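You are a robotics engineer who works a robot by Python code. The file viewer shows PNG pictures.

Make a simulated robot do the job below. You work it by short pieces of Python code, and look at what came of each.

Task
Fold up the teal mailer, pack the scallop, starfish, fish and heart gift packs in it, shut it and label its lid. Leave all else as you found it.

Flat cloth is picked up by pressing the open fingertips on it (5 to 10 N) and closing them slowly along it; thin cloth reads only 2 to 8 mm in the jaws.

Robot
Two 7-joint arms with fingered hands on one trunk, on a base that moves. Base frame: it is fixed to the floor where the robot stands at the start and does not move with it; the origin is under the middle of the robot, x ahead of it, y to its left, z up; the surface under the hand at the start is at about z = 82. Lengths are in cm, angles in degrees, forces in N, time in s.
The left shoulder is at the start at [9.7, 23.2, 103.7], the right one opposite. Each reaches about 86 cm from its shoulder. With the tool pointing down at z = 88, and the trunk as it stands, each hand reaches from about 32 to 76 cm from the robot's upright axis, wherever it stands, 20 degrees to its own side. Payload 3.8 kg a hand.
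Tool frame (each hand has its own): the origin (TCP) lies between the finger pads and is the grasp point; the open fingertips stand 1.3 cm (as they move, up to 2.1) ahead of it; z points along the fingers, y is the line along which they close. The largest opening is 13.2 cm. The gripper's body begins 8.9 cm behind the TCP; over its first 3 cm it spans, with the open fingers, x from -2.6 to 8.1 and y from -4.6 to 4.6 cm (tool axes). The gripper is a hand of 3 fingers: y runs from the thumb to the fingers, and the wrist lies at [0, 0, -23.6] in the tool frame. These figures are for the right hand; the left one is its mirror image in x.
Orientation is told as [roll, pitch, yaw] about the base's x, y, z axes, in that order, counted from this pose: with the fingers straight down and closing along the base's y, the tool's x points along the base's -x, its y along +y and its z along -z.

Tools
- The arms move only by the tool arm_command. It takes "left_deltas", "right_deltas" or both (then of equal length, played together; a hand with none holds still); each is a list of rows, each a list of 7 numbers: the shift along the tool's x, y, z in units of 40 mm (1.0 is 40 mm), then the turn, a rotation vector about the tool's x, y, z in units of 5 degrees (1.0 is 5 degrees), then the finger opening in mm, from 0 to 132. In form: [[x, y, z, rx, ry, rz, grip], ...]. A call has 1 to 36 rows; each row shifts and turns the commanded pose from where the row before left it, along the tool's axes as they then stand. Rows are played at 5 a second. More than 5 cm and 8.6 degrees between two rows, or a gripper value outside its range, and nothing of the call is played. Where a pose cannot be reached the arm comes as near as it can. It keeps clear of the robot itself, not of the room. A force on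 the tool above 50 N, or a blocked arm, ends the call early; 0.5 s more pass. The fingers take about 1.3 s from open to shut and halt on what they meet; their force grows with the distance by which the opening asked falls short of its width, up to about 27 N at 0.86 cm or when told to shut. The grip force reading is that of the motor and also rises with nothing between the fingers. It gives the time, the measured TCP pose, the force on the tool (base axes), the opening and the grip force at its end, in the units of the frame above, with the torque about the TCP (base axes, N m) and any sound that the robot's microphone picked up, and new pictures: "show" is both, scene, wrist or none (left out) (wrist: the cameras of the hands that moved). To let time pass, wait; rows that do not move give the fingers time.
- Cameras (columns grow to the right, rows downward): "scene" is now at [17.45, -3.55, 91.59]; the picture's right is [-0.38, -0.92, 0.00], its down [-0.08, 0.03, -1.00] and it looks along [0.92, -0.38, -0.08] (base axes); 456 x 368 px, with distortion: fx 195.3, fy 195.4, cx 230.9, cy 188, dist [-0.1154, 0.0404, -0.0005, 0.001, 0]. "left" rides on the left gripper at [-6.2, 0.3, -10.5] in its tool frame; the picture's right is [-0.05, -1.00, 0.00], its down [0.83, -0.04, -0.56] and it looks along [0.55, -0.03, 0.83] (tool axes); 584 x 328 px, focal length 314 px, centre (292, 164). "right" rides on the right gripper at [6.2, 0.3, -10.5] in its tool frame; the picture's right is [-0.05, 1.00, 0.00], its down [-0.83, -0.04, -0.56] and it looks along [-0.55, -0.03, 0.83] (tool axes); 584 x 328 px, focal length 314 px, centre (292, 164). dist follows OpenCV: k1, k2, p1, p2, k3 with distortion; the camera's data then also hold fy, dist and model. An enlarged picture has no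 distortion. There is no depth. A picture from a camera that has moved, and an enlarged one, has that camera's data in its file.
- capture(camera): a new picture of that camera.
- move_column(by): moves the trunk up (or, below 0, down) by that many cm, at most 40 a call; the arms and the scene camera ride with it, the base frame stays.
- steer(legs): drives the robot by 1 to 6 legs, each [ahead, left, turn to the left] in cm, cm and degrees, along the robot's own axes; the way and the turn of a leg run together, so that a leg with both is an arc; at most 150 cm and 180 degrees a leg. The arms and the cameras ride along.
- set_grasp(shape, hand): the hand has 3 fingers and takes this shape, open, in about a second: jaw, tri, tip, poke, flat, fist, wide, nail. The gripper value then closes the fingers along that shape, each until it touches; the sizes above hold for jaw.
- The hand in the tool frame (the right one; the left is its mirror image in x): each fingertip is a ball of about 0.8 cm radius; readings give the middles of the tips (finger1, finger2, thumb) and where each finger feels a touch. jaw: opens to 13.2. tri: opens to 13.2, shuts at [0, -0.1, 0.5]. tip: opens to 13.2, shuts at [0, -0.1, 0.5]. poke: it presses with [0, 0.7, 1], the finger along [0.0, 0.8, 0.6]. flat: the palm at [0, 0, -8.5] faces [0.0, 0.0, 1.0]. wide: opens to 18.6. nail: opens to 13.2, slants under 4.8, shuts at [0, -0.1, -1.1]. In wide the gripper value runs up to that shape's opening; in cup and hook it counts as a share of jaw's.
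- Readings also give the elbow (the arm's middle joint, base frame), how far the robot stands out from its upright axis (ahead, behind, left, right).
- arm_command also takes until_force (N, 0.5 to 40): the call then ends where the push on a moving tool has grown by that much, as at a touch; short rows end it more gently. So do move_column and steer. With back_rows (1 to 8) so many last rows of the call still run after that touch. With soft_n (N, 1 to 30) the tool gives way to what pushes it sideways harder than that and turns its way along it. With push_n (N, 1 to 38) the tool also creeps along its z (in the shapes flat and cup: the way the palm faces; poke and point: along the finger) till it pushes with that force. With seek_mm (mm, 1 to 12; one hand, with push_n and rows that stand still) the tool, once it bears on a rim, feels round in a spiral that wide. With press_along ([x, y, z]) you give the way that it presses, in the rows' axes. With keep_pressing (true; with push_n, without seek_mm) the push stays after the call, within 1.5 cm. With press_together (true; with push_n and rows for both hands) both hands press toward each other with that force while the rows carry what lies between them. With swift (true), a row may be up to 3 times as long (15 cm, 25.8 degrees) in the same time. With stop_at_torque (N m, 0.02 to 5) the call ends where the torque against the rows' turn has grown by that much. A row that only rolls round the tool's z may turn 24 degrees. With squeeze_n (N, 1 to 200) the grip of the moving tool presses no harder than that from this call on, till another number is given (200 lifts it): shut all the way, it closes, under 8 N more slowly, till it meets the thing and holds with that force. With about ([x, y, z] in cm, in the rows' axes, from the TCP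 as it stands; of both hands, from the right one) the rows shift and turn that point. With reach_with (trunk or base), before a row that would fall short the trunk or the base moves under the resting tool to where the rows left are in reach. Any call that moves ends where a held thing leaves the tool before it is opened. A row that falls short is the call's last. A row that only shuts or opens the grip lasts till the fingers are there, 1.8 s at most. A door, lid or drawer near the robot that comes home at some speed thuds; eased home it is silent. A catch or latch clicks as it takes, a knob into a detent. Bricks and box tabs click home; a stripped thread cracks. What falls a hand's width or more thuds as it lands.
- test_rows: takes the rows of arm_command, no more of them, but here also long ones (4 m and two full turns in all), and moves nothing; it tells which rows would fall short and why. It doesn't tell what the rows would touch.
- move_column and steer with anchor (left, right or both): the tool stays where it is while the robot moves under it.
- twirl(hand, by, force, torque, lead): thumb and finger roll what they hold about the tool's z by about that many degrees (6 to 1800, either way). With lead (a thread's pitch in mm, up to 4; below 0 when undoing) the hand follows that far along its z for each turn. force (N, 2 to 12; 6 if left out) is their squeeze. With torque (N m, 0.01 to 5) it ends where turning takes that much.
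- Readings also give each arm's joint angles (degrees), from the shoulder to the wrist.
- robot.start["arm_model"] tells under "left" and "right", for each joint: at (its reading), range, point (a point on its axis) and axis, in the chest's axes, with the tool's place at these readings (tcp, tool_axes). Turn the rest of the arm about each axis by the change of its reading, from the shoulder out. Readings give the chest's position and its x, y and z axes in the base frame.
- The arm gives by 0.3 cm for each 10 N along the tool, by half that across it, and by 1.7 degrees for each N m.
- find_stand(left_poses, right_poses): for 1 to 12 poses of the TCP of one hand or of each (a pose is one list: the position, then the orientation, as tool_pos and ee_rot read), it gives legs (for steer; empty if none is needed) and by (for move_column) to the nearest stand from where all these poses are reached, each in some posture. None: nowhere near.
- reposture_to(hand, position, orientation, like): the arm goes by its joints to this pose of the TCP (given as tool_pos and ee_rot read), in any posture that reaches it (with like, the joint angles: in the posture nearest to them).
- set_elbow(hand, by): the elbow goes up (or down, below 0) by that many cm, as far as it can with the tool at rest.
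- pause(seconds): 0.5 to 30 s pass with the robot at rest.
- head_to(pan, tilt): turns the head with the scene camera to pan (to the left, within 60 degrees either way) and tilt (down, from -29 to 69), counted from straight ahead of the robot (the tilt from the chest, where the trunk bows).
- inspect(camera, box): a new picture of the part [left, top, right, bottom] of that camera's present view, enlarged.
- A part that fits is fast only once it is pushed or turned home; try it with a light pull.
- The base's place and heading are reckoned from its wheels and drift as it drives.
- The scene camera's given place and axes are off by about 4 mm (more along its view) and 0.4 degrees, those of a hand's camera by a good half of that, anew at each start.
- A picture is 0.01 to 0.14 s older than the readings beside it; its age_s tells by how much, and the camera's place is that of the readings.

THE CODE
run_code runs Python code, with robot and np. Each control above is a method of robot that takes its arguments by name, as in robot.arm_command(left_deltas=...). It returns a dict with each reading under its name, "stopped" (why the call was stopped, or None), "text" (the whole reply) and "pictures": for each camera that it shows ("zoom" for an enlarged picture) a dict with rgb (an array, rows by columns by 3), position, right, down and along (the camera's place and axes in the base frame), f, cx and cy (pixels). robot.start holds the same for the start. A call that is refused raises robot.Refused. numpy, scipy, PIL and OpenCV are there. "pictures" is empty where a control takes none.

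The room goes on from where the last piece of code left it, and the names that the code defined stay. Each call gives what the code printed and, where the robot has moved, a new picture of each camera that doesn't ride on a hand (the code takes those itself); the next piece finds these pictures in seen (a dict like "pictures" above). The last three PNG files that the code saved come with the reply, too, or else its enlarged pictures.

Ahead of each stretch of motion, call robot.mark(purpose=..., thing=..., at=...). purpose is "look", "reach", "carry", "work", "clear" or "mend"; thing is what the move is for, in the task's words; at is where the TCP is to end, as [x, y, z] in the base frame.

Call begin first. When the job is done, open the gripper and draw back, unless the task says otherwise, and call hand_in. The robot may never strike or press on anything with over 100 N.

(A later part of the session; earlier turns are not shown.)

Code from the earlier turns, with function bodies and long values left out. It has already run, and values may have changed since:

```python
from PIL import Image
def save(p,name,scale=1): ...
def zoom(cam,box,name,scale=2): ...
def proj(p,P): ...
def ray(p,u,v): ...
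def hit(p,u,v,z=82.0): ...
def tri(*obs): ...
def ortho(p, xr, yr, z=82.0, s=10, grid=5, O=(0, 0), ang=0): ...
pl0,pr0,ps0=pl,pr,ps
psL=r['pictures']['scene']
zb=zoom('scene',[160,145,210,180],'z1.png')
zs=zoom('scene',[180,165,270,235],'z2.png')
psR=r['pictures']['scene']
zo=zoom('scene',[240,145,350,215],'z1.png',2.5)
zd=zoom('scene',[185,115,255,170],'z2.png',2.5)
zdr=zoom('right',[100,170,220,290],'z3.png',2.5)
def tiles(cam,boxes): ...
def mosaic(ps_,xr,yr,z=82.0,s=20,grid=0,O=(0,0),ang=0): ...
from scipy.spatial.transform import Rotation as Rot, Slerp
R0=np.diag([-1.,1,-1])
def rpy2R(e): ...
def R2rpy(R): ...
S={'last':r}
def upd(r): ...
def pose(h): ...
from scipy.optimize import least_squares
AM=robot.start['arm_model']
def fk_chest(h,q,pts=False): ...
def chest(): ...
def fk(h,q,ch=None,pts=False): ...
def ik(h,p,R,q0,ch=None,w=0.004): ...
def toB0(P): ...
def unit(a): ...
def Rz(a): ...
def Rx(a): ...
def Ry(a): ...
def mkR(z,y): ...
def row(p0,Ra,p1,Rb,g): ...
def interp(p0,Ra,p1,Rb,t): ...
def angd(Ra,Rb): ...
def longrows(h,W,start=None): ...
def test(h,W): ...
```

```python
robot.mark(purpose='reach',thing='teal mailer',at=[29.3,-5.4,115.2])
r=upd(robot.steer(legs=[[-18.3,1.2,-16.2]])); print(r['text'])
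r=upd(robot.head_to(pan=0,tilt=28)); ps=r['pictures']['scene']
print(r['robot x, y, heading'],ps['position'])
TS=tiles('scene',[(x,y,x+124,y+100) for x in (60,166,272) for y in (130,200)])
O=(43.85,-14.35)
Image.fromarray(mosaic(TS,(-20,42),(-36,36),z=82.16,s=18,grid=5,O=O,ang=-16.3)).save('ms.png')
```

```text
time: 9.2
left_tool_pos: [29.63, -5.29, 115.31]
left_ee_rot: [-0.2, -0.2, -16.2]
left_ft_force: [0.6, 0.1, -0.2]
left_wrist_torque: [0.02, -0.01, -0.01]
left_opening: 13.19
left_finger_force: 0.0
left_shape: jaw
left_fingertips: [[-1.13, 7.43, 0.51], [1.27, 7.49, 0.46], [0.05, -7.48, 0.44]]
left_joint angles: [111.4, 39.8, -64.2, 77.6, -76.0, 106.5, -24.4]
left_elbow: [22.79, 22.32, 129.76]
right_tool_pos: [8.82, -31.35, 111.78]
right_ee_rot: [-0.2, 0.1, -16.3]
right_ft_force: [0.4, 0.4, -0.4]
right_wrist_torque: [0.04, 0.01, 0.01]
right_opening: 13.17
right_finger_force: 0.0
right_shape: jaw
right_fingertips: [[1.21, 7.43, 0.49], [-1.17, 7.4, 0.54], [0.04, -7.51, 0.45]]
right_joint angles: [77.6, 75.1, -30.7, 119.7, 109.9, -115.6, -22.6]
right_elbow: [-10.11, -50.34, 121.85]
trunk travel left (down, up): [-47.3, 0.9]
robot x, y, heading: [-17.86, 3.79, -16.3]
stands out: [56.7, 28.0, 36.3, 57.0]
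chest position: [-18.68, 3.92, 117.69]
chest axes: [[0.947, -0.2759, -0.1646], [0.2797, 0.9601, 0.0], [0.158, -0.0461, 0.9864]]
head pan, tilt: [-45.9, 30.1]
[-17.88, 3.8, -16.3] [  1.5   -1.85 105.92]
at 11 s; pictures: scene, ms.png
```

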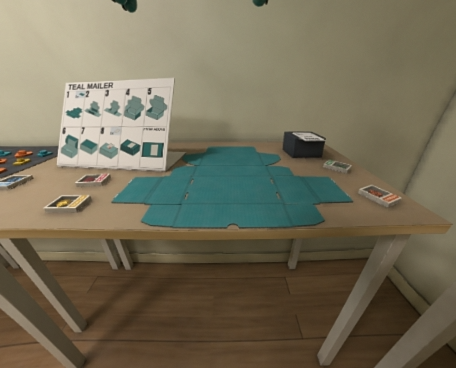

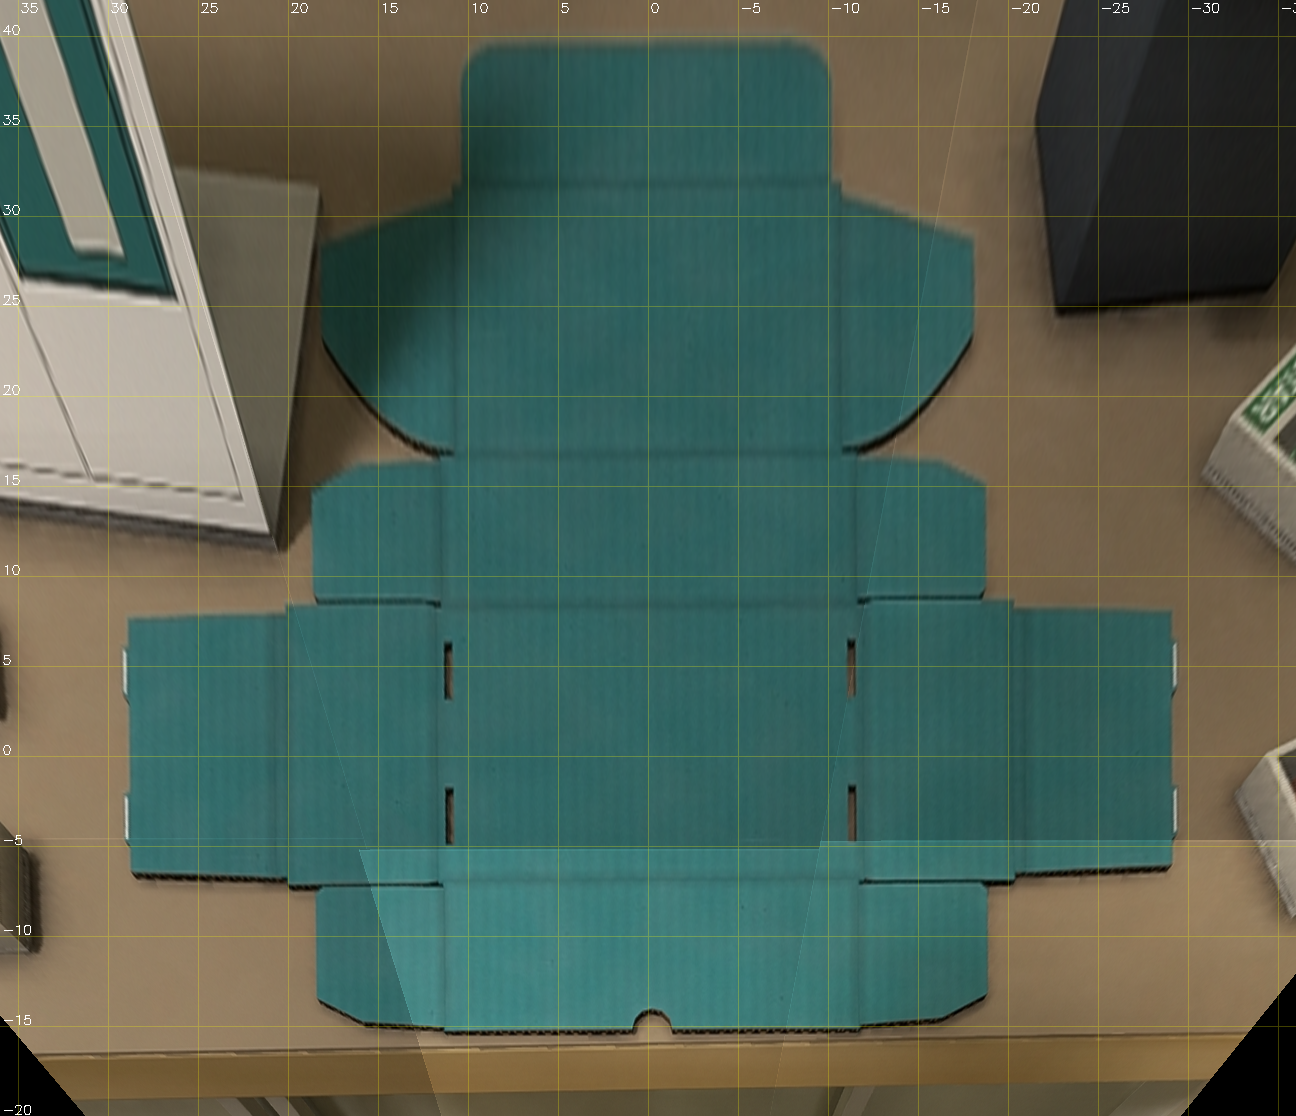

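```python
WO=np.array([43.85,-14.35,82.0]); WR=Rz(-16.3)
def w2b(p): return WO+WR@np.asarray(p,float)
def b2w(p): return (np.asarray(p,float)-WO)@WR
def wpose(h): p,R=pose(h); return b2w(p),WR.T@R
def tips(h):
    p,R=wpose(h); return p+np.array(S['last'][h+'_fingertips'])@R.T
robot.mark(purpose='reach',thing='teal mailer',at=list(w2b((-6.3,0,1))))
r=upd(robot.set_grasp(shape='poke',hand='left')); print({k:v for k,v in r.items() if k.startswith('left')})
p=robot.capture(camera='left')['pictures']['left']; save(p,'l.png',2)
zoom('scene',[80,0,180,60],'z1.png',2)
```

```text
{'left_tool_pos': [29.57, -5.24, 115.16], 'left_ee_rot': [-0.2, -0.3, -16.3], 'left_ft_force': [0.3, -1.0, -0.5], 'left_wrist_torque': [0.0, 0.01, -0.02], 'left_opening': 0.0, 'left_finger_force': 0.0, 'left_shape': 'poke', 'left_fingertips': [[-1.2, 1.61, -1.9], [1.2, 1.57, -1.94], [-0.05, 2.82, -1.33]], 'left_joint angles': [111.4, 39.8, -64.2, 77.5, -76.0, 106.5, -24.4], 'left_elbow': [22.71, 22.41, 129.64]}
at 12 s; pictures: scene, l.png, z1.png
```

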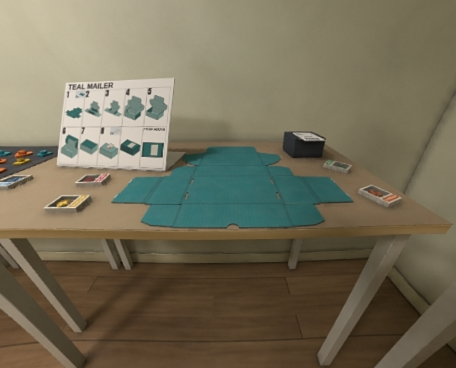

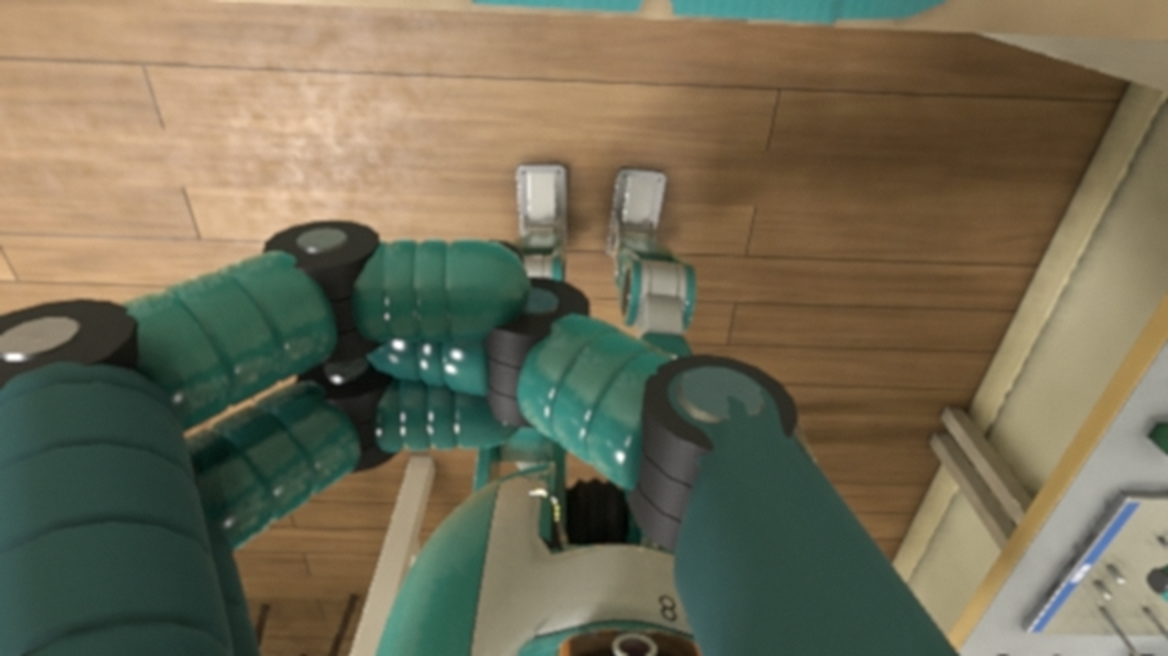

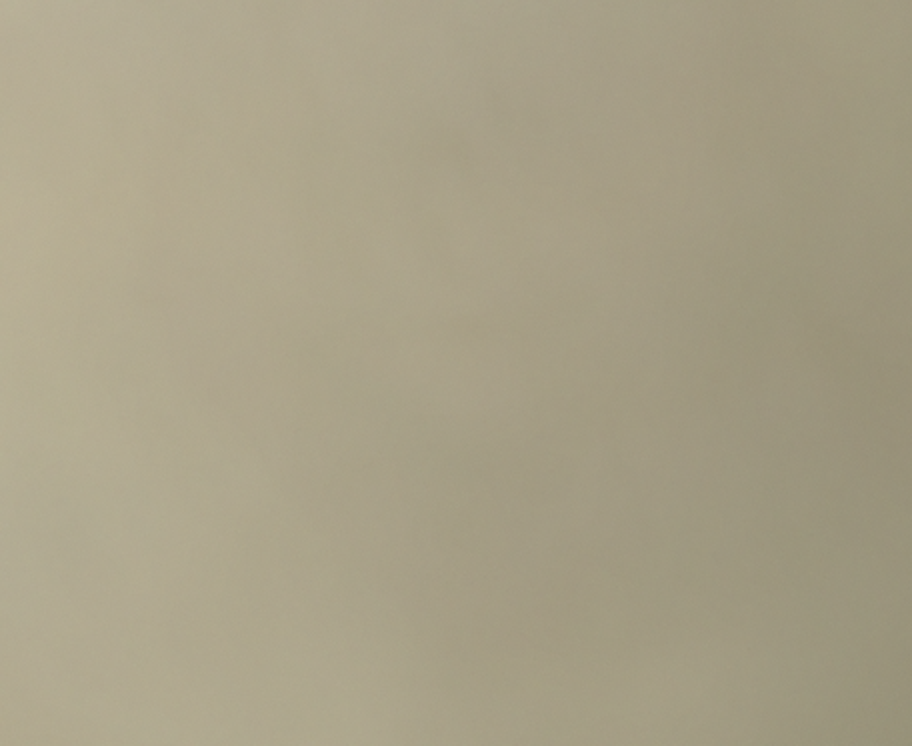

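```python
r=upd(robot.pause(seconds=0.5)); print(r['left_fingertips'], r['text'][-400:])
def toolhit(p,h,u,v,x,ps_=None):
    P,R=ps_ or pose(h); o,d=ray(p,u,v); o=R.T@(o-P); d=R.T@d; return np.round(o+d*(x-o[0])/d[0],2)
print('poke',[toolhit(p,'left',u/2,v/2,x) for u,v,x in ((322,239,-2.15),(30,338,-2.3),(535,300,-0.95),(718,395,-1.1),(480,285,-1.2))])
P0=(np.array([48.0,4.49,115.19]),rpy2R([-0.2,-0.2,0]))
print('open',[toolhit(pl0,'left',u/2,v/2,x,P0) for u,v,x in ((106,216,-2.15),(15,341,-2.3),(1012,316,-0.95),(1050,445,-1.1),(175,210,-1.2),(950,300,0))])
```

```text
[[-1.19, 1.68, -2.05], [1.16, 1.72, -2.0], [0.04, 2.76, -1.64]]  -7.51, 0.45]]
right_joint angles: [77.6, 75.1, -30.7, 119.7, 109.9, -115.6, -22.6]
right_elbow: [-10.17, -50.21, 121.68]
trunk travel left (down, up): [-47.3, 0.9]
robot x, y, heading: [-17.88, 3.8, -16.3]
stands out: [56.7, 28.0, 36.3, 57.0]
chest position: [-18.56, 4.12, 117.76]
chest axes: [[0.9471, -0.276, -0.1639], [0.2798, 0.9601, 0.0], [0.1573, -0.0458, 0.9865]]
head pan, tilt: [0.0, 27.9]
poke [array([-2.15,  3.74, -2.73]), array([-2.3 ,  5.66, -5.51]), array([-0.95,  0.79, -2.13]), array([-1.1 , -1.7 , -4.49]), array([-1.2 ,  1.65, -2.16])]
open [array([-2.15,  7.02, -2.11]), array([-2.3 ,  5.84, -5.4 ]), array([-0.95, -7.21, -1.77]), array([-1.1 , -5.72, -5.04]), array([-1.2 ,  7.57,  0.25]), array([ 0.  , -7.55,  0.34])]
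at 13 s; pictures: scene
```

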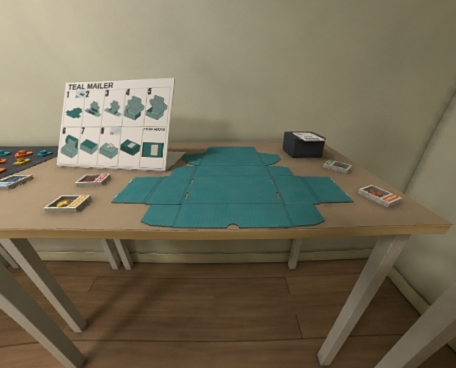

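```python
r=upd(robot.set_grasp(shape='jaw',hand='left')); print(r['left_fingertips'],r['left_opening'])
def tiltR(yaw,az,tilt):
    # W-frame orientation: spin yaw about vertical, then lean so the fingers point toward azimuth az
    a=np.radians(az); ax=np.array([np.sin(a),-np.cos(a),0])
    return Rot.from_rotvec(ax*np.radians(tilt)).as_matrix()@Rz(yaw)@R0
def wtest(h,W,n=330):
    return test(h,[(w2b(p),WR@R,g) for p,R,g in W]).split(' | ')[0][:n].replace('\n',' ')
def wik(h,W,q=None,ch=None):
    q=np.array(S['last'][h+'_joint angles'] if q is None else q,float)
    p0,Ra=fk(h,q,ch)
    for p,R,g in W:
        p1,Rb=w2b(p),WR@R
        n=int(max(1,angd(Ra,Rb)/25,np.linalg.norm(p1-p0)/12))
        for t in np.arange(1,n+1)/n:
            q,e,ea=ik(h,*interp(p0,Ra,p1,Rb,t),q,ch)
        print('  ',np.round(p,1),np.round(q),round(e,1),round(ea,1),'elbow',np.round(b2w(fk(h,q,ch,True)[2][3])))
        p0,Ra=p1,Rb
    return q
for yaw in (135,90,45,-45,-135):
    R=tiltR(yaw,-45,35)
    W=[((-10,2,15),tiltR(yaw*0.7,-45,25),2),((-6.3,0,1.6),R,0),((-18.8,0,1),R,0),((-12,0,1.6),R,0)]
    print(yaw,np.round(R[:,2],2),wtest('left',W)); wik('left',W)
```

```text
[[-1.19, 7.24, 0.47], [1.25, 7.18, 0.44], [0.04, -6.93, 0.69]] 13.02
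135 [ 0.41 -0.41 -0.82] every row is in reach left fingertips at the last pose, as now bent (base frame): [[25.7, -13.8, 82.6], [26.6, -15.6, 84.0], [38.6, -7.9, 83.1]]
   [-10   2  15] [ 94.  46. -78.  95. -98.  62.  76.] 0.0 0.0 elbow [-31.  36.  39.]
   [-6.3  0.   1.6] [  75.   37.  -74.   85. -120.   47.  114.] 0.0 0.0 elbow [-32.  34.  27.]
   [-18.8   0.    1. ] [  63.   42.  -69.  113. -140.   61.  132.] 0.0 0.0 elbow [-36.  39.  23.]
   [-12.    0.    1.6] [  67.   40.  -68.   99. -130.   55.  122.] 0.0 0.0 elbow [-34.  37.  24.]
90 [ 0.41 -0.41 -0.82] every row is in reach left fingertips at the last pose, as now bent (base frame): [[26.4, -9.0, 79.9], [25.6, -11.1, 80.9], [38.8, -12.5, 86.0]]
   [-10   2  15] [  90.   45.  -71.   95. -101.   66.   44.] 0.0 0.0 elbow [-31.  36.  37.]
   [-6.3  0.   1.6] [  74.   37.  -72.   85. -120.   48.   68.] 0.0 0.0 elbow [-32.  34.  26.]
   [-18.8   0.    1. ] [  65.   43.  -71.  113. -139.   60.   89.] 0.0 0.0 elbow [-35.  39.  23.]
   [-12.    0.    1.6] [  70.   41.  -72.   99. -129.   53.   80.] 0.0 0.0 elbow [-33.  37.  26.]
45 [ 0.41 -0.41 -0.82] every row is in reach left fingertips at the last pose, as now bent (base frame): [[30.7, -5.5, 79.2], [28.5, -6.6, 79.2], [35.3, -16.3, 87.1]]
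   [-10   2  15] [  86.   44.  -65.   95. -104.   71.   11.] 0.0 0.0 elbow [-31.  36.  35.]
   [-6.3  0.   1.6] [  72.   36.  -69.   85. -121.   50.   22.] 0.0 0.0 elbow [-32.  34.  26.]
   [-18.8   0.    1. ] [  63.   42.  -70.  113. -140.   61.   43.] 0.0 0.0 elbow [-35.  39.  23.]
   [-12.    0.    1.6] [  69.   40.  -70.   99. -130.   54.   34.] 0.0 0.0 elbow [-33.  37.  25.]
-45 [ 0.41 -0.41 -0.82] every row is in reach left fingertips at the last pose, as now bent (base frame): [[39.2, -8.6, 84.0], [38.3, -6.9, 82.6], [26.4, -14.7, 83.1]]
   [-10   2  15] [  89.   45.  -70.   95. -102.   67.  -51.] 0.0 0.0 elbow [-31.  36.  36.]
   [-6.3  0.   1.6] [  78.   38.  -78.   85. -118.   44.  -64.] 0.0 0.0 elbow [-31.  34.  28.]
   [-18.8   0.    1. ] [  68.   44.  -76.  113. -139.   57.  -42.] 0.0 0.0 elbow [-34.  38.  25.]
   [-12.    0.    1.6] [  73.   42.  -76.   99. -129.   50.  -52.] 0.0 0.0 elbow [-33.  37.  27.]
-135 [ 0.41 -0.41 -0.82] every row is in reach left fingertips at the last pose, as now bent (base frame): [[34.3, -17.0, 87.4], [36.4, -15.8, 87.4], [29.7, -6.3, 79.1]]
   [-10   2  15] [  95.   46.  -79.   95.  -97.   61. -113.] 0.0 0.0 elbow [-31.  36.  39.]
   [-6.3  0.   1.6] [  90.   38.  -97.   85. -112.   32. -144.] 0.0 0.0 elbow [-30.  33.  34.]
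   [-18.8   0.    1. ] [  80.   45.  -90.  113. -140.   49. -121.] 0.0 0.0 elbow [-32.  37.  31.]
   [-12.    0.    1.6] [  86.   43.  -93.   99. -127.   39. -131.] 0.0 0.0 elbow [-31.  35.  33.]
at 14 s; pictures: scene
```

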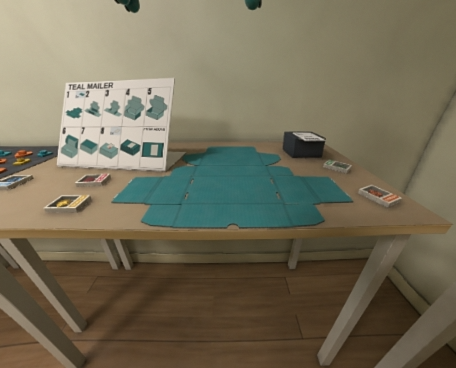

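```python
from scipy.interpolate import PchipInterpolator
def opening(h): return float(S['last'][h+'_opening'])
S['g']={'left':13.2,'right':13.2}
def curve(start,W,vmax,wmax,smooth=True):
    K=[start]+[(np.asarray(p,float),R,g) for p,R,g in W]
    s=[0.]
    for a,b in zip(K[:-1],K[1:]):
        s.append(s[-1]+max(np.linalg.norm(b[0]-a[0])/vmax,angd(a[1],b[1])/wmax,abs(b[2]-a[2])/2.2,1e-3))
    s=np.array(s); P=np.array([k[0] for k in K]); G=np.array([k[2] for k in K])
    sl=Slerp(s,Rot.from_matrix([k[1] for k in K]))
    fp=PchipInterpolator(s,P) if smooth and len(K)>2 else (lambda t: np.array([np.interp(t,s,P[:,i]) for i in range(3)]))
    return s[-1],lambda t:(fp(t),sl(min(t,s[-1])).as_matrix(),float(np.interp(t,s,G)))
def plan(L=None,R=None,v=3.0,w=6.5,ease=True,smooth=True,n=None,start=None):
    C={}
    for h,W in (('left',L),('right',R)):
        if W is not None:
            st=(start or {}).get(h) or (*wpose(h),S['g'][h]); C[h]=(st,)+curve(st,W,v,w,smooth)
    T=max(c[1] for c in C.values())
    N=n or int(np.ceil(T+(1.5 if ease else 0)-1e-6)); N=max(N,1)
    while True:
        wt=np.ones(N)
        if ease and N>=4: wt[0]=wt[-1]=0.4; wt[1]=wt[-2]=0.85
        tt=np.cumsum(wt)/wt.sum(); out={}; P={}; ok=True
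        for h,(st,Th,f) in C.items():
            p,Ra=st[0],st[1]; rows=[]; P[h]=[]
            for t in tt:
                q,Rb,g=f(t*Th); rr=row(p,Ra,q,Rb,g); rows.append(rr); p,Ra=q,Rb; P[h].append((q,Rb,g))
                if np.linalg.norm(rr[:3])*4>4.8 or np.linalg.norm(rr[3:6])*5>8.4: ok=False
            out[h+'_deltas']=rows
        if ok: return out,P
        N+=1
def brief(r):
    s='t=%.1f stopped=%s'%(r['time'],r['stopped'])
    for h in ('left','right'):
        p,R=wpose(h)
        s+='\n %s p=%s z=%s y=%s F=%s open=%.2f gf=%.1f'%(h[0].upper(),np.round(p,2).tolist(),np.round(R[:,2],2).tolist(),np.round(R[:,1],2).tolist(),np.round(WR.T@np.array(r[h+'_ft_force']),1).tolist(),r[h+'_opening'],r[h+'_finger_force'])
    known=set(robot.start.keys())
    for k,v_ in r.items():
        if k not in known and v_ not in (None,False,[],''): s+='\n  %s: %s'%(k,v_)
    print(s)
def check(out):
    N=len(next(iter(out.values())))
    if N>36:
        o2={}
        for k,rows in out.items():
            p,Ra=np.zeros(3),np.eye(3); K=[(p,Ra,0)]
            for rr in rows:
                p=p+Ra@np.array(rr[:3])*4; Ra=Ra@Rot.from_rotvec(np.radians(np.array(rr[3:6])*5)).as_matrix(); K.append((p,Ra,rr[6]/10))
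            idx=np.unique(np.round(np.linspace(0,N,30)).astype(int))
            o2[k]=[row(K[a][0],K[a][1],K[b][0],K[b][1],K[b][2]) for a,b in zip(idx[:-1],idx[1:])]
        out=o2
    t=robot.test_rows(**out)['text']
    return t.startswith('every row'), t
def go(L=None,R=None,v=3.0,w=6.5,ease=True,smooth=True,n=None,force=False,hold=0,dry=False,quiet=False,start=None,**kw):
    out,P=plan(L,R,v,w,ease,smooth,n,start)
    for k in out:
        out[k]+= [[0,0,0,0,0,0,out[k][-1][6]]]*hold
    ok,t=check(out); N=len(next(iter(out.values())))
    if dry or not ok:
        print('rows',N,'test:',t[:600].split('fingertips at')[0])
        if dry: return P
        if not force: raise RuntimeError('not in reach')
    nc=int(np.ceil(N/36)); ch=int(np.ceil(N/nc))
    for i in range(0,N,ch):
        r=upd(robot.arm_command(**{k:x[i:i+ch] for k,x in out.items()},**kw))
        if r['stopped']: break
    for h in P: S['g'][h]=P[h][-1][2] if not r['stopped'] else min(P[h][-1][2],opening(h)) if P[h][-1][2]<S['g'][h] else P[h][-1][2]
    if not quiet: brief(r)
    return r
def mark(purpose,thing,p): robot.mark(purpose=purpose,thing=thing,at=[float(x) for x in w2b(p)])
def dirR(az,pitch,yhint):
    a,b=np.radians(az),np.radians(pitch); return mkR((np.cos(a)*np.cos(b),np.sin(a)*np.cos(b),-np.sin(b)),yhint)
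RLh=tiltR(135,-45,35)
tipL=np.array([-1.2,0.8,0.5])
pL=np.array([-6.2,0,0.16+0.8])-RLh@tipL
RRa=dirR(70,35,(0,0,1))
print(pL,wpose('left')[0],wpose('right')[0])
P=go(L=[((-12,3,16),tiltR(95,-45,25),3),(pL+[0,0,2.0],RLh,0)],R=[((-16,-28,20),tiltR(0,70,30),5),((-3,-27,10),RRa,0)],dry=True)
```

```text
[-5.14203091  0.07340176  2.05786775] [-16.26289329   4.73590561  33.16      ] [-28.9990514  -26.13974785  29.94      ]
rows 23 test: every row is in reach
left
at 14 s; pictures: scene
```

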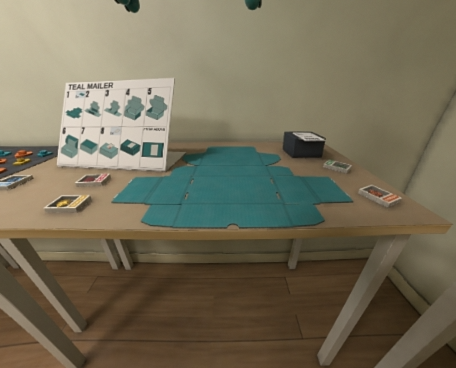

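```python
mark('reach','teal mailer',pL)
r=go(L=[((-12,3,16),tiltR(95,-45,25),3),(pL+[0,0,2.0],RLh,0)],R=[((-16,-28,20),tiltR(0,70,30),5),((-3,-27,10),RRa,0)])
def cap(c): return robot.capture(camera=c)['pictures'][c]
pl=cap('left');pr=cap('right');ps=cap('scene')
print(tips('left'),S['last']['left_fingertips'])
save(pl,'l.png',2);save(pr,'r.png',2);zoom('scene',[110,90,370,260],'z.png',2.5)
```

```text
t=18.8 stopped=None
 L p=[-5.25, 0.12, 4.24] z=[0.4, -0.41, -0.82] y=[-0.71, -0.71, 0.0] F=[0.8, -0.1, 0.7] open=0.00 gf=27.3
 R p=[-2.91, -27.06, 9.89] z=[0.27, 0.77, -0.58] y=[0.19, 0.54, 0.82] F=[0.2, 0.6, -0.7] open=0.00 gf=26.8
  left joints allow a turn about the tool's z of: [360.0, -100.0]
  right joints allow a turn about the tool's z of: [260.0, -100.0]
[[-6.03494218  0.38723145  3.24606985]
 [-4.65773281 -1.01811393  4.65532452]
 [-4.84721617  0.21802919  3.9855139 ]] [[-1.18, 0.37, 0.39], [1.24, 0.39, 0.36], [0.03, -0.35, 0.33]]
at 19 s; pictures: scene, l.png, r.png, z.png
```

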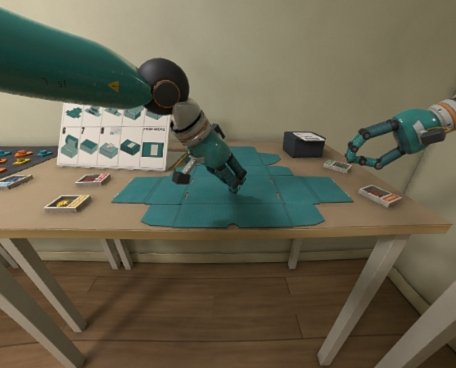

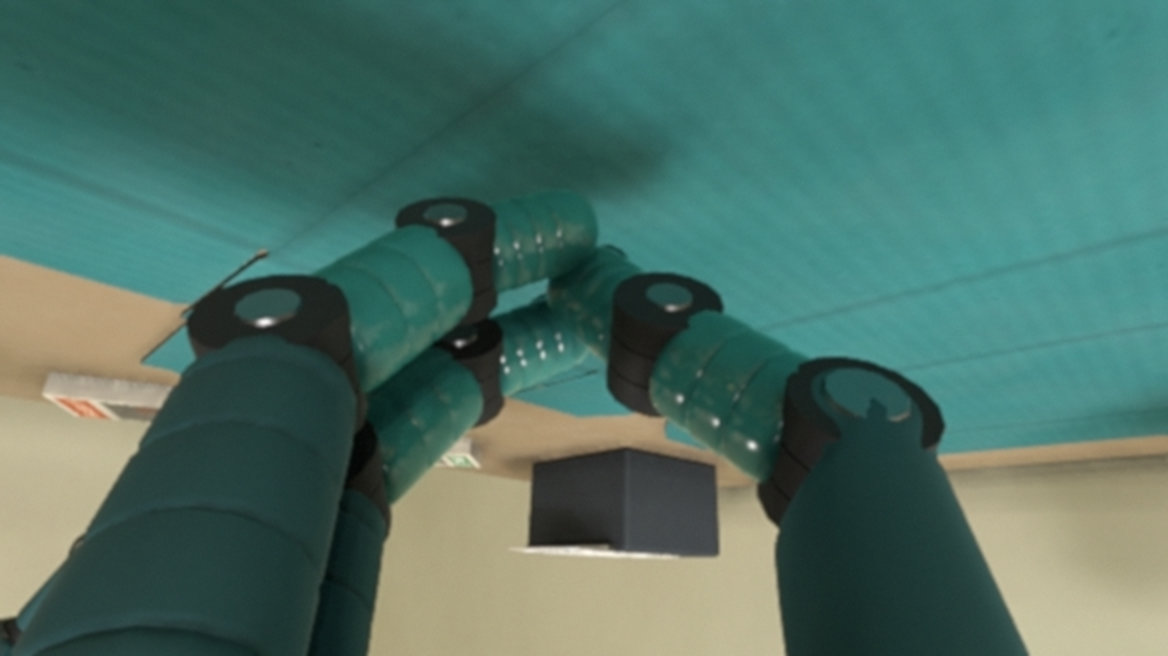

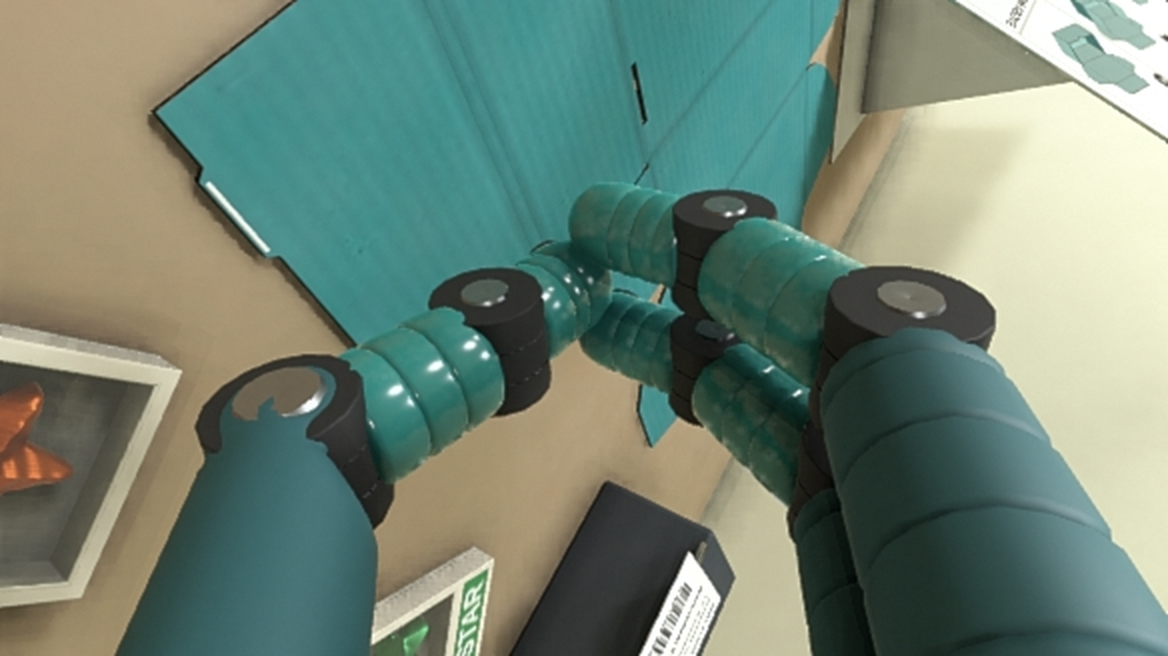

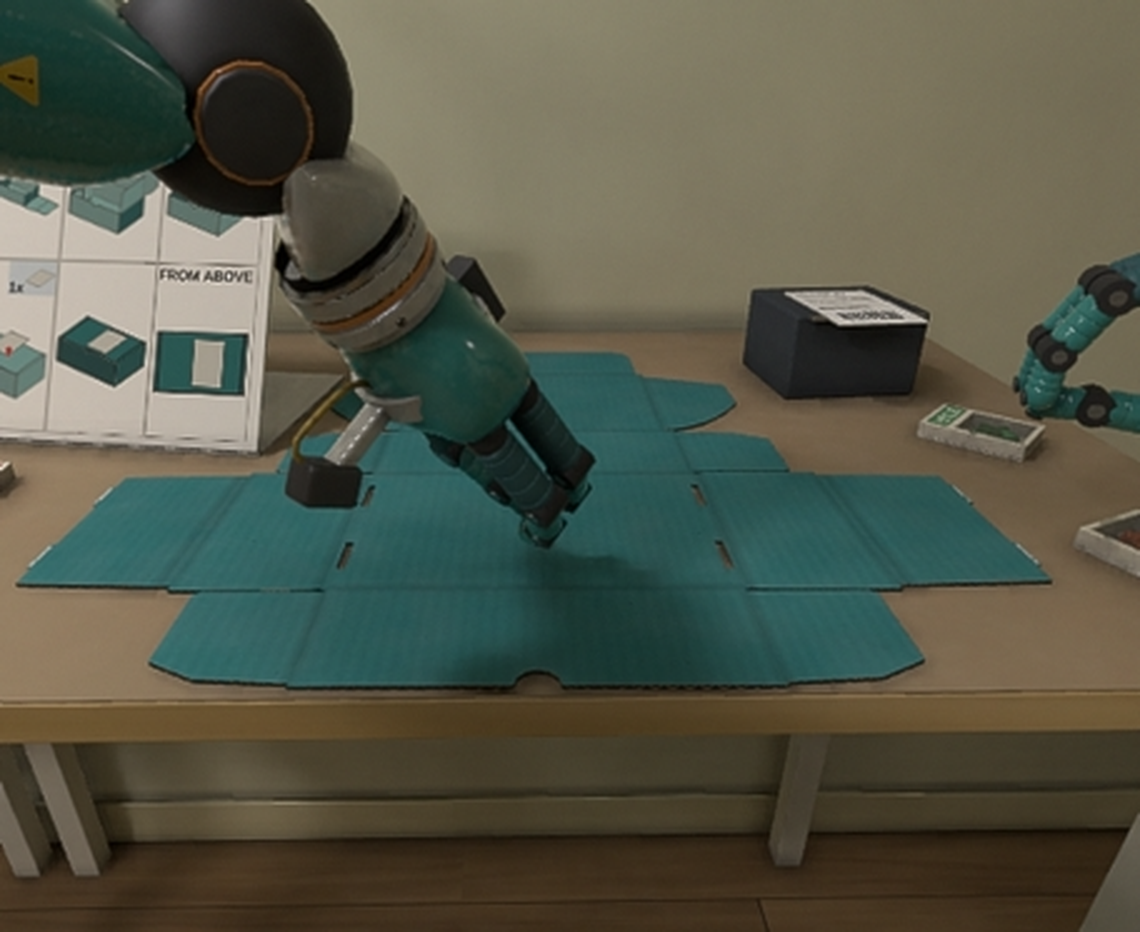

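```python
def wh(p,u,v,z=0.16,sc=2): return np.round(b2w(hit(p,u/sc,v/sc,82+z)),2)
print('front crease',wh(pl,615,5),wh(pl,450,125),wh(pl,266,253))
print('back crease',wh(pl,1160,234),wh(pl,760,332))
print('R: side corner',wh(pr,155,110),'slot',wh(pr,633,63),wh(pr,646,122),'tab',wh(pr,205,182),wh(pr,268,252))
print('shut joints',[toolhit(pl,'left',u/2,v/2,x) for u,v,x in ((445,213,-2.15),(266,305,-2.3),(668,295,-0.95),(868,393,-1.1))])
```

```text
front crease [-7.25  2.47  0.16] [-7.23 -2.26  0.16] [ -7.34 -11.7    0.16]
back crease [7.97 8.89 0.16] [ 8.06 -2.95  0.16]
R: side corner [ -6.6  -28.19   0.16] slot [  2.79 -10.21   0.16] [  5.99 -10.09   0.16] tab [ -4.76 -28.4    0.16] [ -2.35 -28.35   0.16]
shut joints [array([-2.15,  2.31, -1.29]), array([-2.3 ,  3.73, -4.39]), array([-0.95, -1.31, -1.43]), array([-1.1 , -3.65, -4.  ])]
at 19 s; pictures: none, as the robot has not moved
```

```python
mark('work','teal mailer',pL+[-9,0,0])
p,R=wpose('left')
r=go(L=[(p+[0,0,-2.9],RLh,0)],v=0.5,ease=False,until_force=3)
print(tips('left')[0])
p,R=wpose('left')
dn=[float(x) for x in R.T@np.array([0,0,-1.])]
r=go(L=[(p+[-8.8,0,0],R,0)],v=1.0,push_n=5,press_along=dn)
print(tips('left')[0]); print(r['text'][-500:])
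zoom('scene',[100,110,380,290],'z.png',2.5)
```

```text
t=20.5 stopped=stopped in row 6 (left hand): the force on the tool changed by as much as was asked; the commanded pose now lies on the row's line, as far along as the tool got
 L p=[-5.18, 0.02, 2.18] z=[0.4, -0.4, -0.82] y=[-0.71, -0.71, 0.0] F=[-1.4, 0.6, 0.7] open=0.00 gf=27.3
 R p=[-2.84, -26.94, 9.88] z=[0.28, 0.77, -0.58] y=[0.19, 0.54, 0.82] F=[0.1, -0.6, -0.4] open=0.00 gf=27.7
  left joints allow a turn about the tool's z of: [360.0, -100.0]
  stopped in row 6 (left hand): the force on the tool changed by as much as was asked; the commanded pose now lies on the row's line, as far along as the tool got
[-5.87041022  0.44837361  1.30360828]
t=23.6 stopped=None
 L p=[-13.8, 0.11, 2.14] z=[0.41, -0.4, -0.82] y=[-0.7, -0.71, -0.0] F=[3.0, -0.4, 5.4] open=0.00 gf=26.9
 R p=[-2.84, -26.95, 9.9] z=[0.28, 0.77, -0.58] y=[0.19, 0.54, 0.82] F=[0.1, -0.1, 0.9] open=0.00 gf=26.8
  left joints allow a turn about the tool's z of: [360.0, -100.0]
[-14.42340838   0.61446662   1.24316786]
0.24, 0.37], [-1.26, 0.23, 0.28], [0.05, -0.12, 0.12]]
right_joint angles: [55.6, 54.0, -33.0, 56.5, 117.1, -69.9, -75.7]
right_elbow: [-6.62, -46.68, 107.01]
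left joints allow a turn about the tool's z of: [360.0, -100.0]
trunk travel left (down, up): [-47.3, 0.9]
robot x, y, heading: [-17.88, 3.8, -16.3]
stands out: [63.7, 28.0, 43.4, 52.9]
chest position: [-18.55, 4.11, 117.74]
chest axes: [[0.947, -0.276, -0.1647], [0.2798, 0.9601, 0.0], [0.1581, -0.0461, 0.9863]]
head pan, tilt: [0.0, 27.9]
at 24 s; pictures: scene, z.png
```

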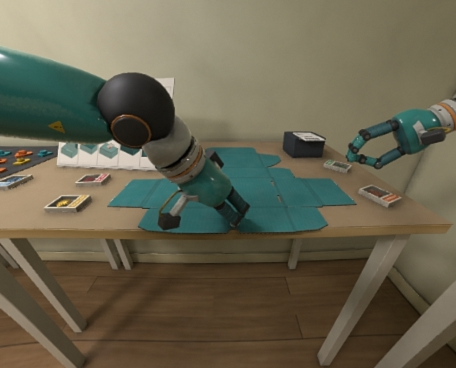

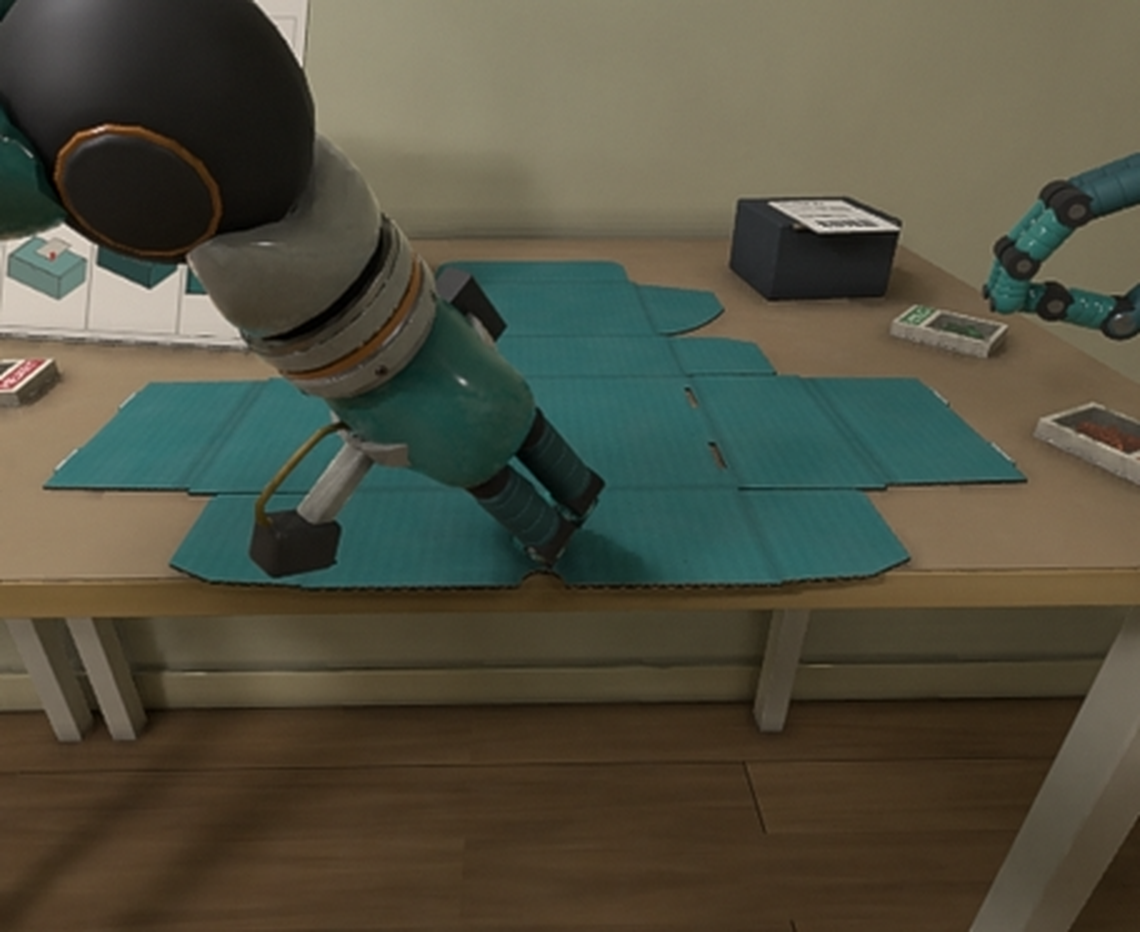

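```python
def level(R,a,b):
    # small turn so that tool points a and b are at one height
    d=R@(np.asarray(a)-np.asarray(b)); ax=unit(np.cross(d,[0,0,1.])); th=-np.arcsin(d[2]/np.linalg.norm(d))
    return Rot.from_rotvec(ax*th).as_matrix()@R
fa,th_=np.array([-1.15,7.43,0.5]),np.array([0.05,-7.48,0.44])
RLh=level(tiltR(180,0,25),fa,th_); print((RLh@fa),(RLh@th_))
pL=np.array([-7.0,0,0.96])-RLh@fa*[1,0,1]
mark('mend','teal mailer',pL)
p,R=wpose('left')
W=[(p+[1,0,2.2],R,1.5),(pL+[0,0,1.5],RLh,13.2)]
print(wtest('left',W+[(pL+[-12,0,0],RLh,13.2),(pL+[-12,0,-1],RLh,13.2),(pL+[-5,0,0],tiltR(180,0,38),13.2)]))
wik('left',W+[(pL+[-12,0,0],RLh,13.2)])
```

```text
[-0.83307596 -7.45991416 -0.6580769 ] [ 0.22988551  7.46060235 -0.6580769 ]
every row is in reach left fingertips at the last pose, as now bent (base frame): [[32.1, -11.1, 82.4], [34.0, -11.8, 83.8], [33.0, -11.3, 83.2]]
   [-12.8   0.1   4.3] [  75.   43.  -74.  104. -128.   53.  129.] 0.0 0.0 elbow [-33.  37.  28.]
   [-6.2  0.   3.1] [  76.   24.  -64.   78. -133.   79.  159.] 0.0 0.0 elbow [-31.  27.  25.]
   [-18.2   0.    1.6] [  60.   23.  -58.  105. -148.   97.  167.] 0.0 0.0 elbow [-35.  29.  18.]
at 25 s; pictures: scene
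```

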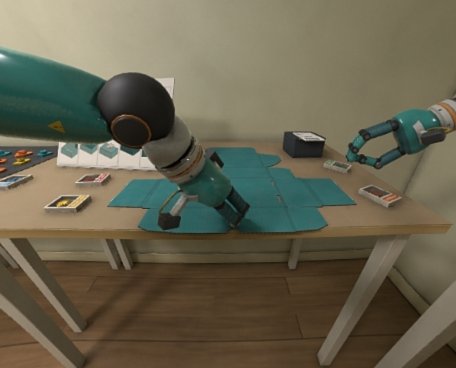

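```python
RLh=level(tiltR(183,0,20),fa,th_); print((RLh@fa),(RLh@th_))
pL=np.array([-7.2,0,0.96])-RLh@fa*[1,0,1]
W=[(p+[1,0,2.2],R,1.5),(pL+[0,0,1.5],RLh,13.2)]
t=wtest('left',W+[(pL+[-12,0,0],RLh,13.2),(pL+[-12,0,-1],RLh,13.2)]); print(t)
assert t.startswith('every')
r=go(L=W,v=2.0)
pl=cap('left'); save(pl,'l.png',2); print(tips('left'))
def wortho(p,xr,yr,z=0.16,s=20,grid=5):
    return mosaic(p if isinstance(p,list) else [p],xr,yr,z=82+z,s=s,grid=grid,O=WO[:2],ang=-16.3)
Image.fromarray(wortho(pl,(-18,20),(-20,20),s=25)).save('o.png')
```

```text
[-0.54297568 -7.48905976 -0.62973118] [-0.17064756  7.46463784 -0.62973118]
every row is in reach left fingertips at the last pose, as now bent (base frame): [[24.7, -9.1, 81.7], [26.9, -9.7, 82.4], [25.7, -9.2, 82.2]]
t=29.7 stopped=None
 L p=[-6.84, -0.06, 2.77] z=[0.34, -0.01, -0.94] y=[0.05, -1.0, 0.03] F=[0.9, 0.1, 0.7] open=11.03 gf=0.1
 R p=[-2.83, -26.95, 9.93] z=[0.28, 0.77, -0.58] y=[0.19, 0.54, 0.82] F=[-0.1, 0.1, -0.3] open=0.00 gf=27.1
  left joints allow a turn about the tool's z of: [340.0, -30.0]
[[-7.32586266 -6.79937484  2.01776087]
 [-5.15523431 -6.75323304  2.78224992]
 [-7.06485671  6.7220695   2.15124774]]
at 30 s; pictures: scene, l.png, o.png
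```

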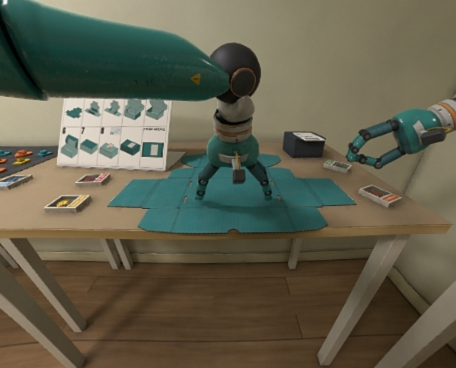

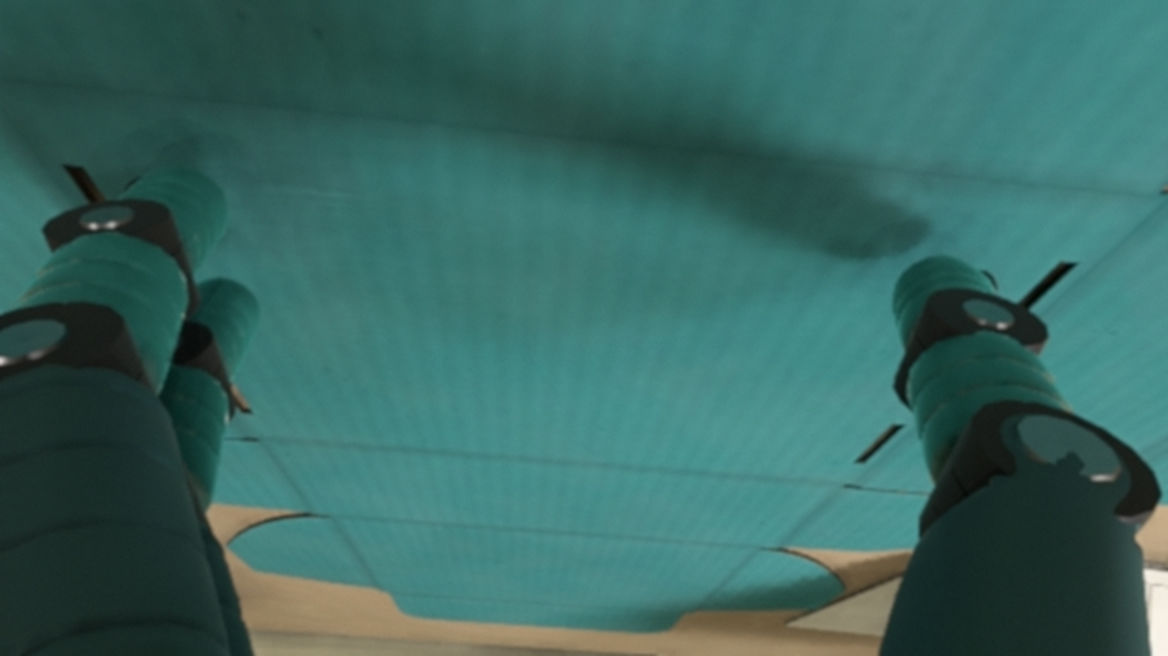

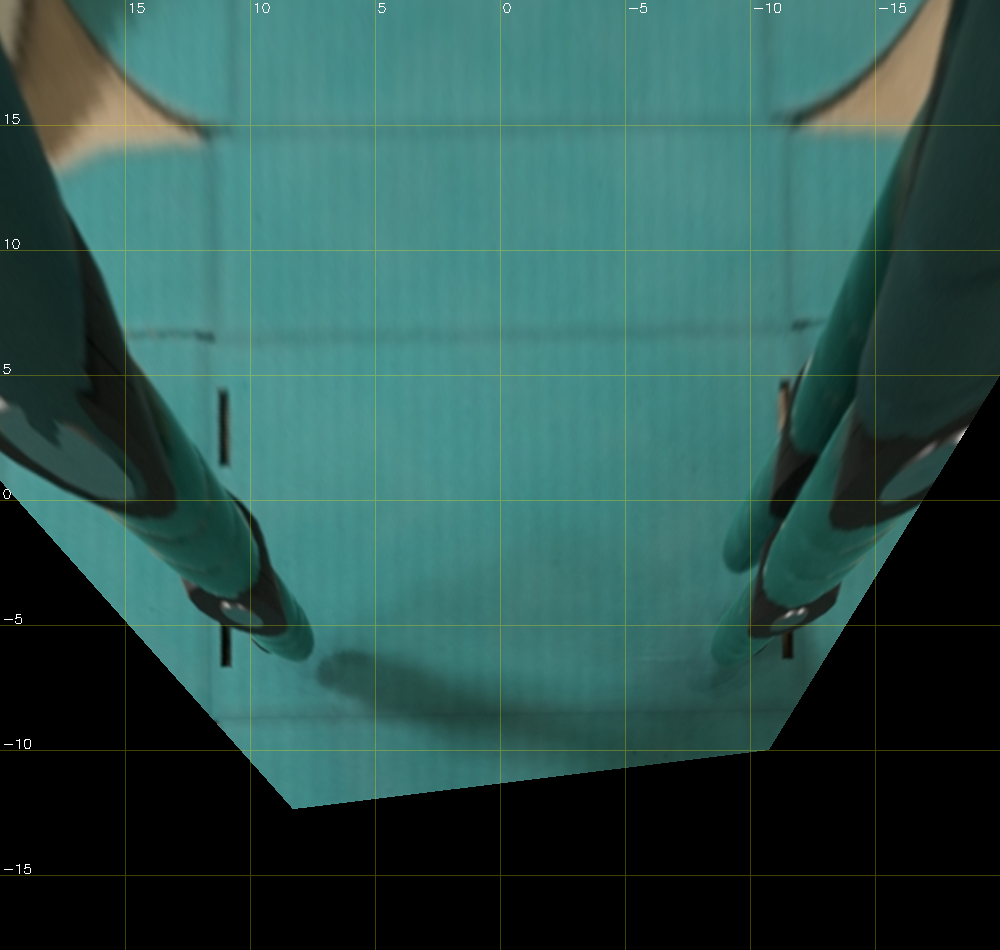

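```python
mark('work','teal mailer',pL+[-7.3,0,0])
p,R=wpose('left')
r=go(L=[(p+[0,0,-1.8],RLh,13.2)],v=0.4,ease=False,until_force=3)
print(tips('left'))
p,R=wpose('left')
dn=[float(x) for x in R.T@np.array([0,0,-1.])]
r=go(L=[(p+[-7.3,0,0],R,13.2)],v=1.0,push_n=5,press_along=dn)
print(tips('left'))
pl=cap('left')
Image.fromarray(wortho(pl,(-22,14),(-20,20),s=25)).save('o.png')
zoom('scene',[90,110,390,290],'z.png',2.5)
```

```text
t=31.4 stopped=stopped in row 5 (left hand): the force on the tool changed by as much as was asked; the commanded pose now lies on the row's line, as far along as the tool got
 L p=[-6.94, -0.18, 1.73] z=[0.34, -0.02, -0.94] y=[0.05, -1.0, 0.03] F=[-1.0, 0.2, 1.0] open=13.15 gf=0.1
 R p=[-2.85, -26.94, 9.9] z=[0.28, 0.77, -0.58] y=[0.19, 0.54, 0.82] F=[-0.1, 0.3, 0.0] open=0.00 gf=27.1
  left_touch: [None, None, [-0.29, -7.61, 1.18]]
  left joints allow a turn about the tool's z of: [340.0, -30.0]
  stopped in row 5 (left hand): the force on the tool changed by as much as was asked; the commanded pose now lies on the row's line, as far along as the tool got
[[-7.59079489 -7.6124027   1.11697844]
 [-5.27167942 -7.56589242  1.97187039]
 [-7.19608422  7.29998861  0.96145111]]
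t=33.6 stopped=None
 L p=[-14.0, 0.05, 1.67] z=[0.34, -0.01, -0.94] y=[0.05, -1.0, 0.03] F=[2.7, 0.5, 5.2] open=13.14 gf=0.1
 R p=[-2.84, -26.94, 9.87] z=[0.28, 0.77, -0.58] y=[0.19, 0.54, 0.82] F=[0.1, -0.9, -0.2] open=0.00 gf=26.9
  left_touch: [[-1.43, 7.48, 1.14], None, [-0.39, -8.01, 1.06]]
  left joints allow a turn about the tool's z of: [360.0, -30.0]
[[-14.67715983  -7.36948319   1.02501691]
 [-12.36372376  -7.33553813   1.8957415 ]
 [-14.1850813    7.56741397   1.05760338]]
at 34 s; pictures: scene, o.png, z.png
```

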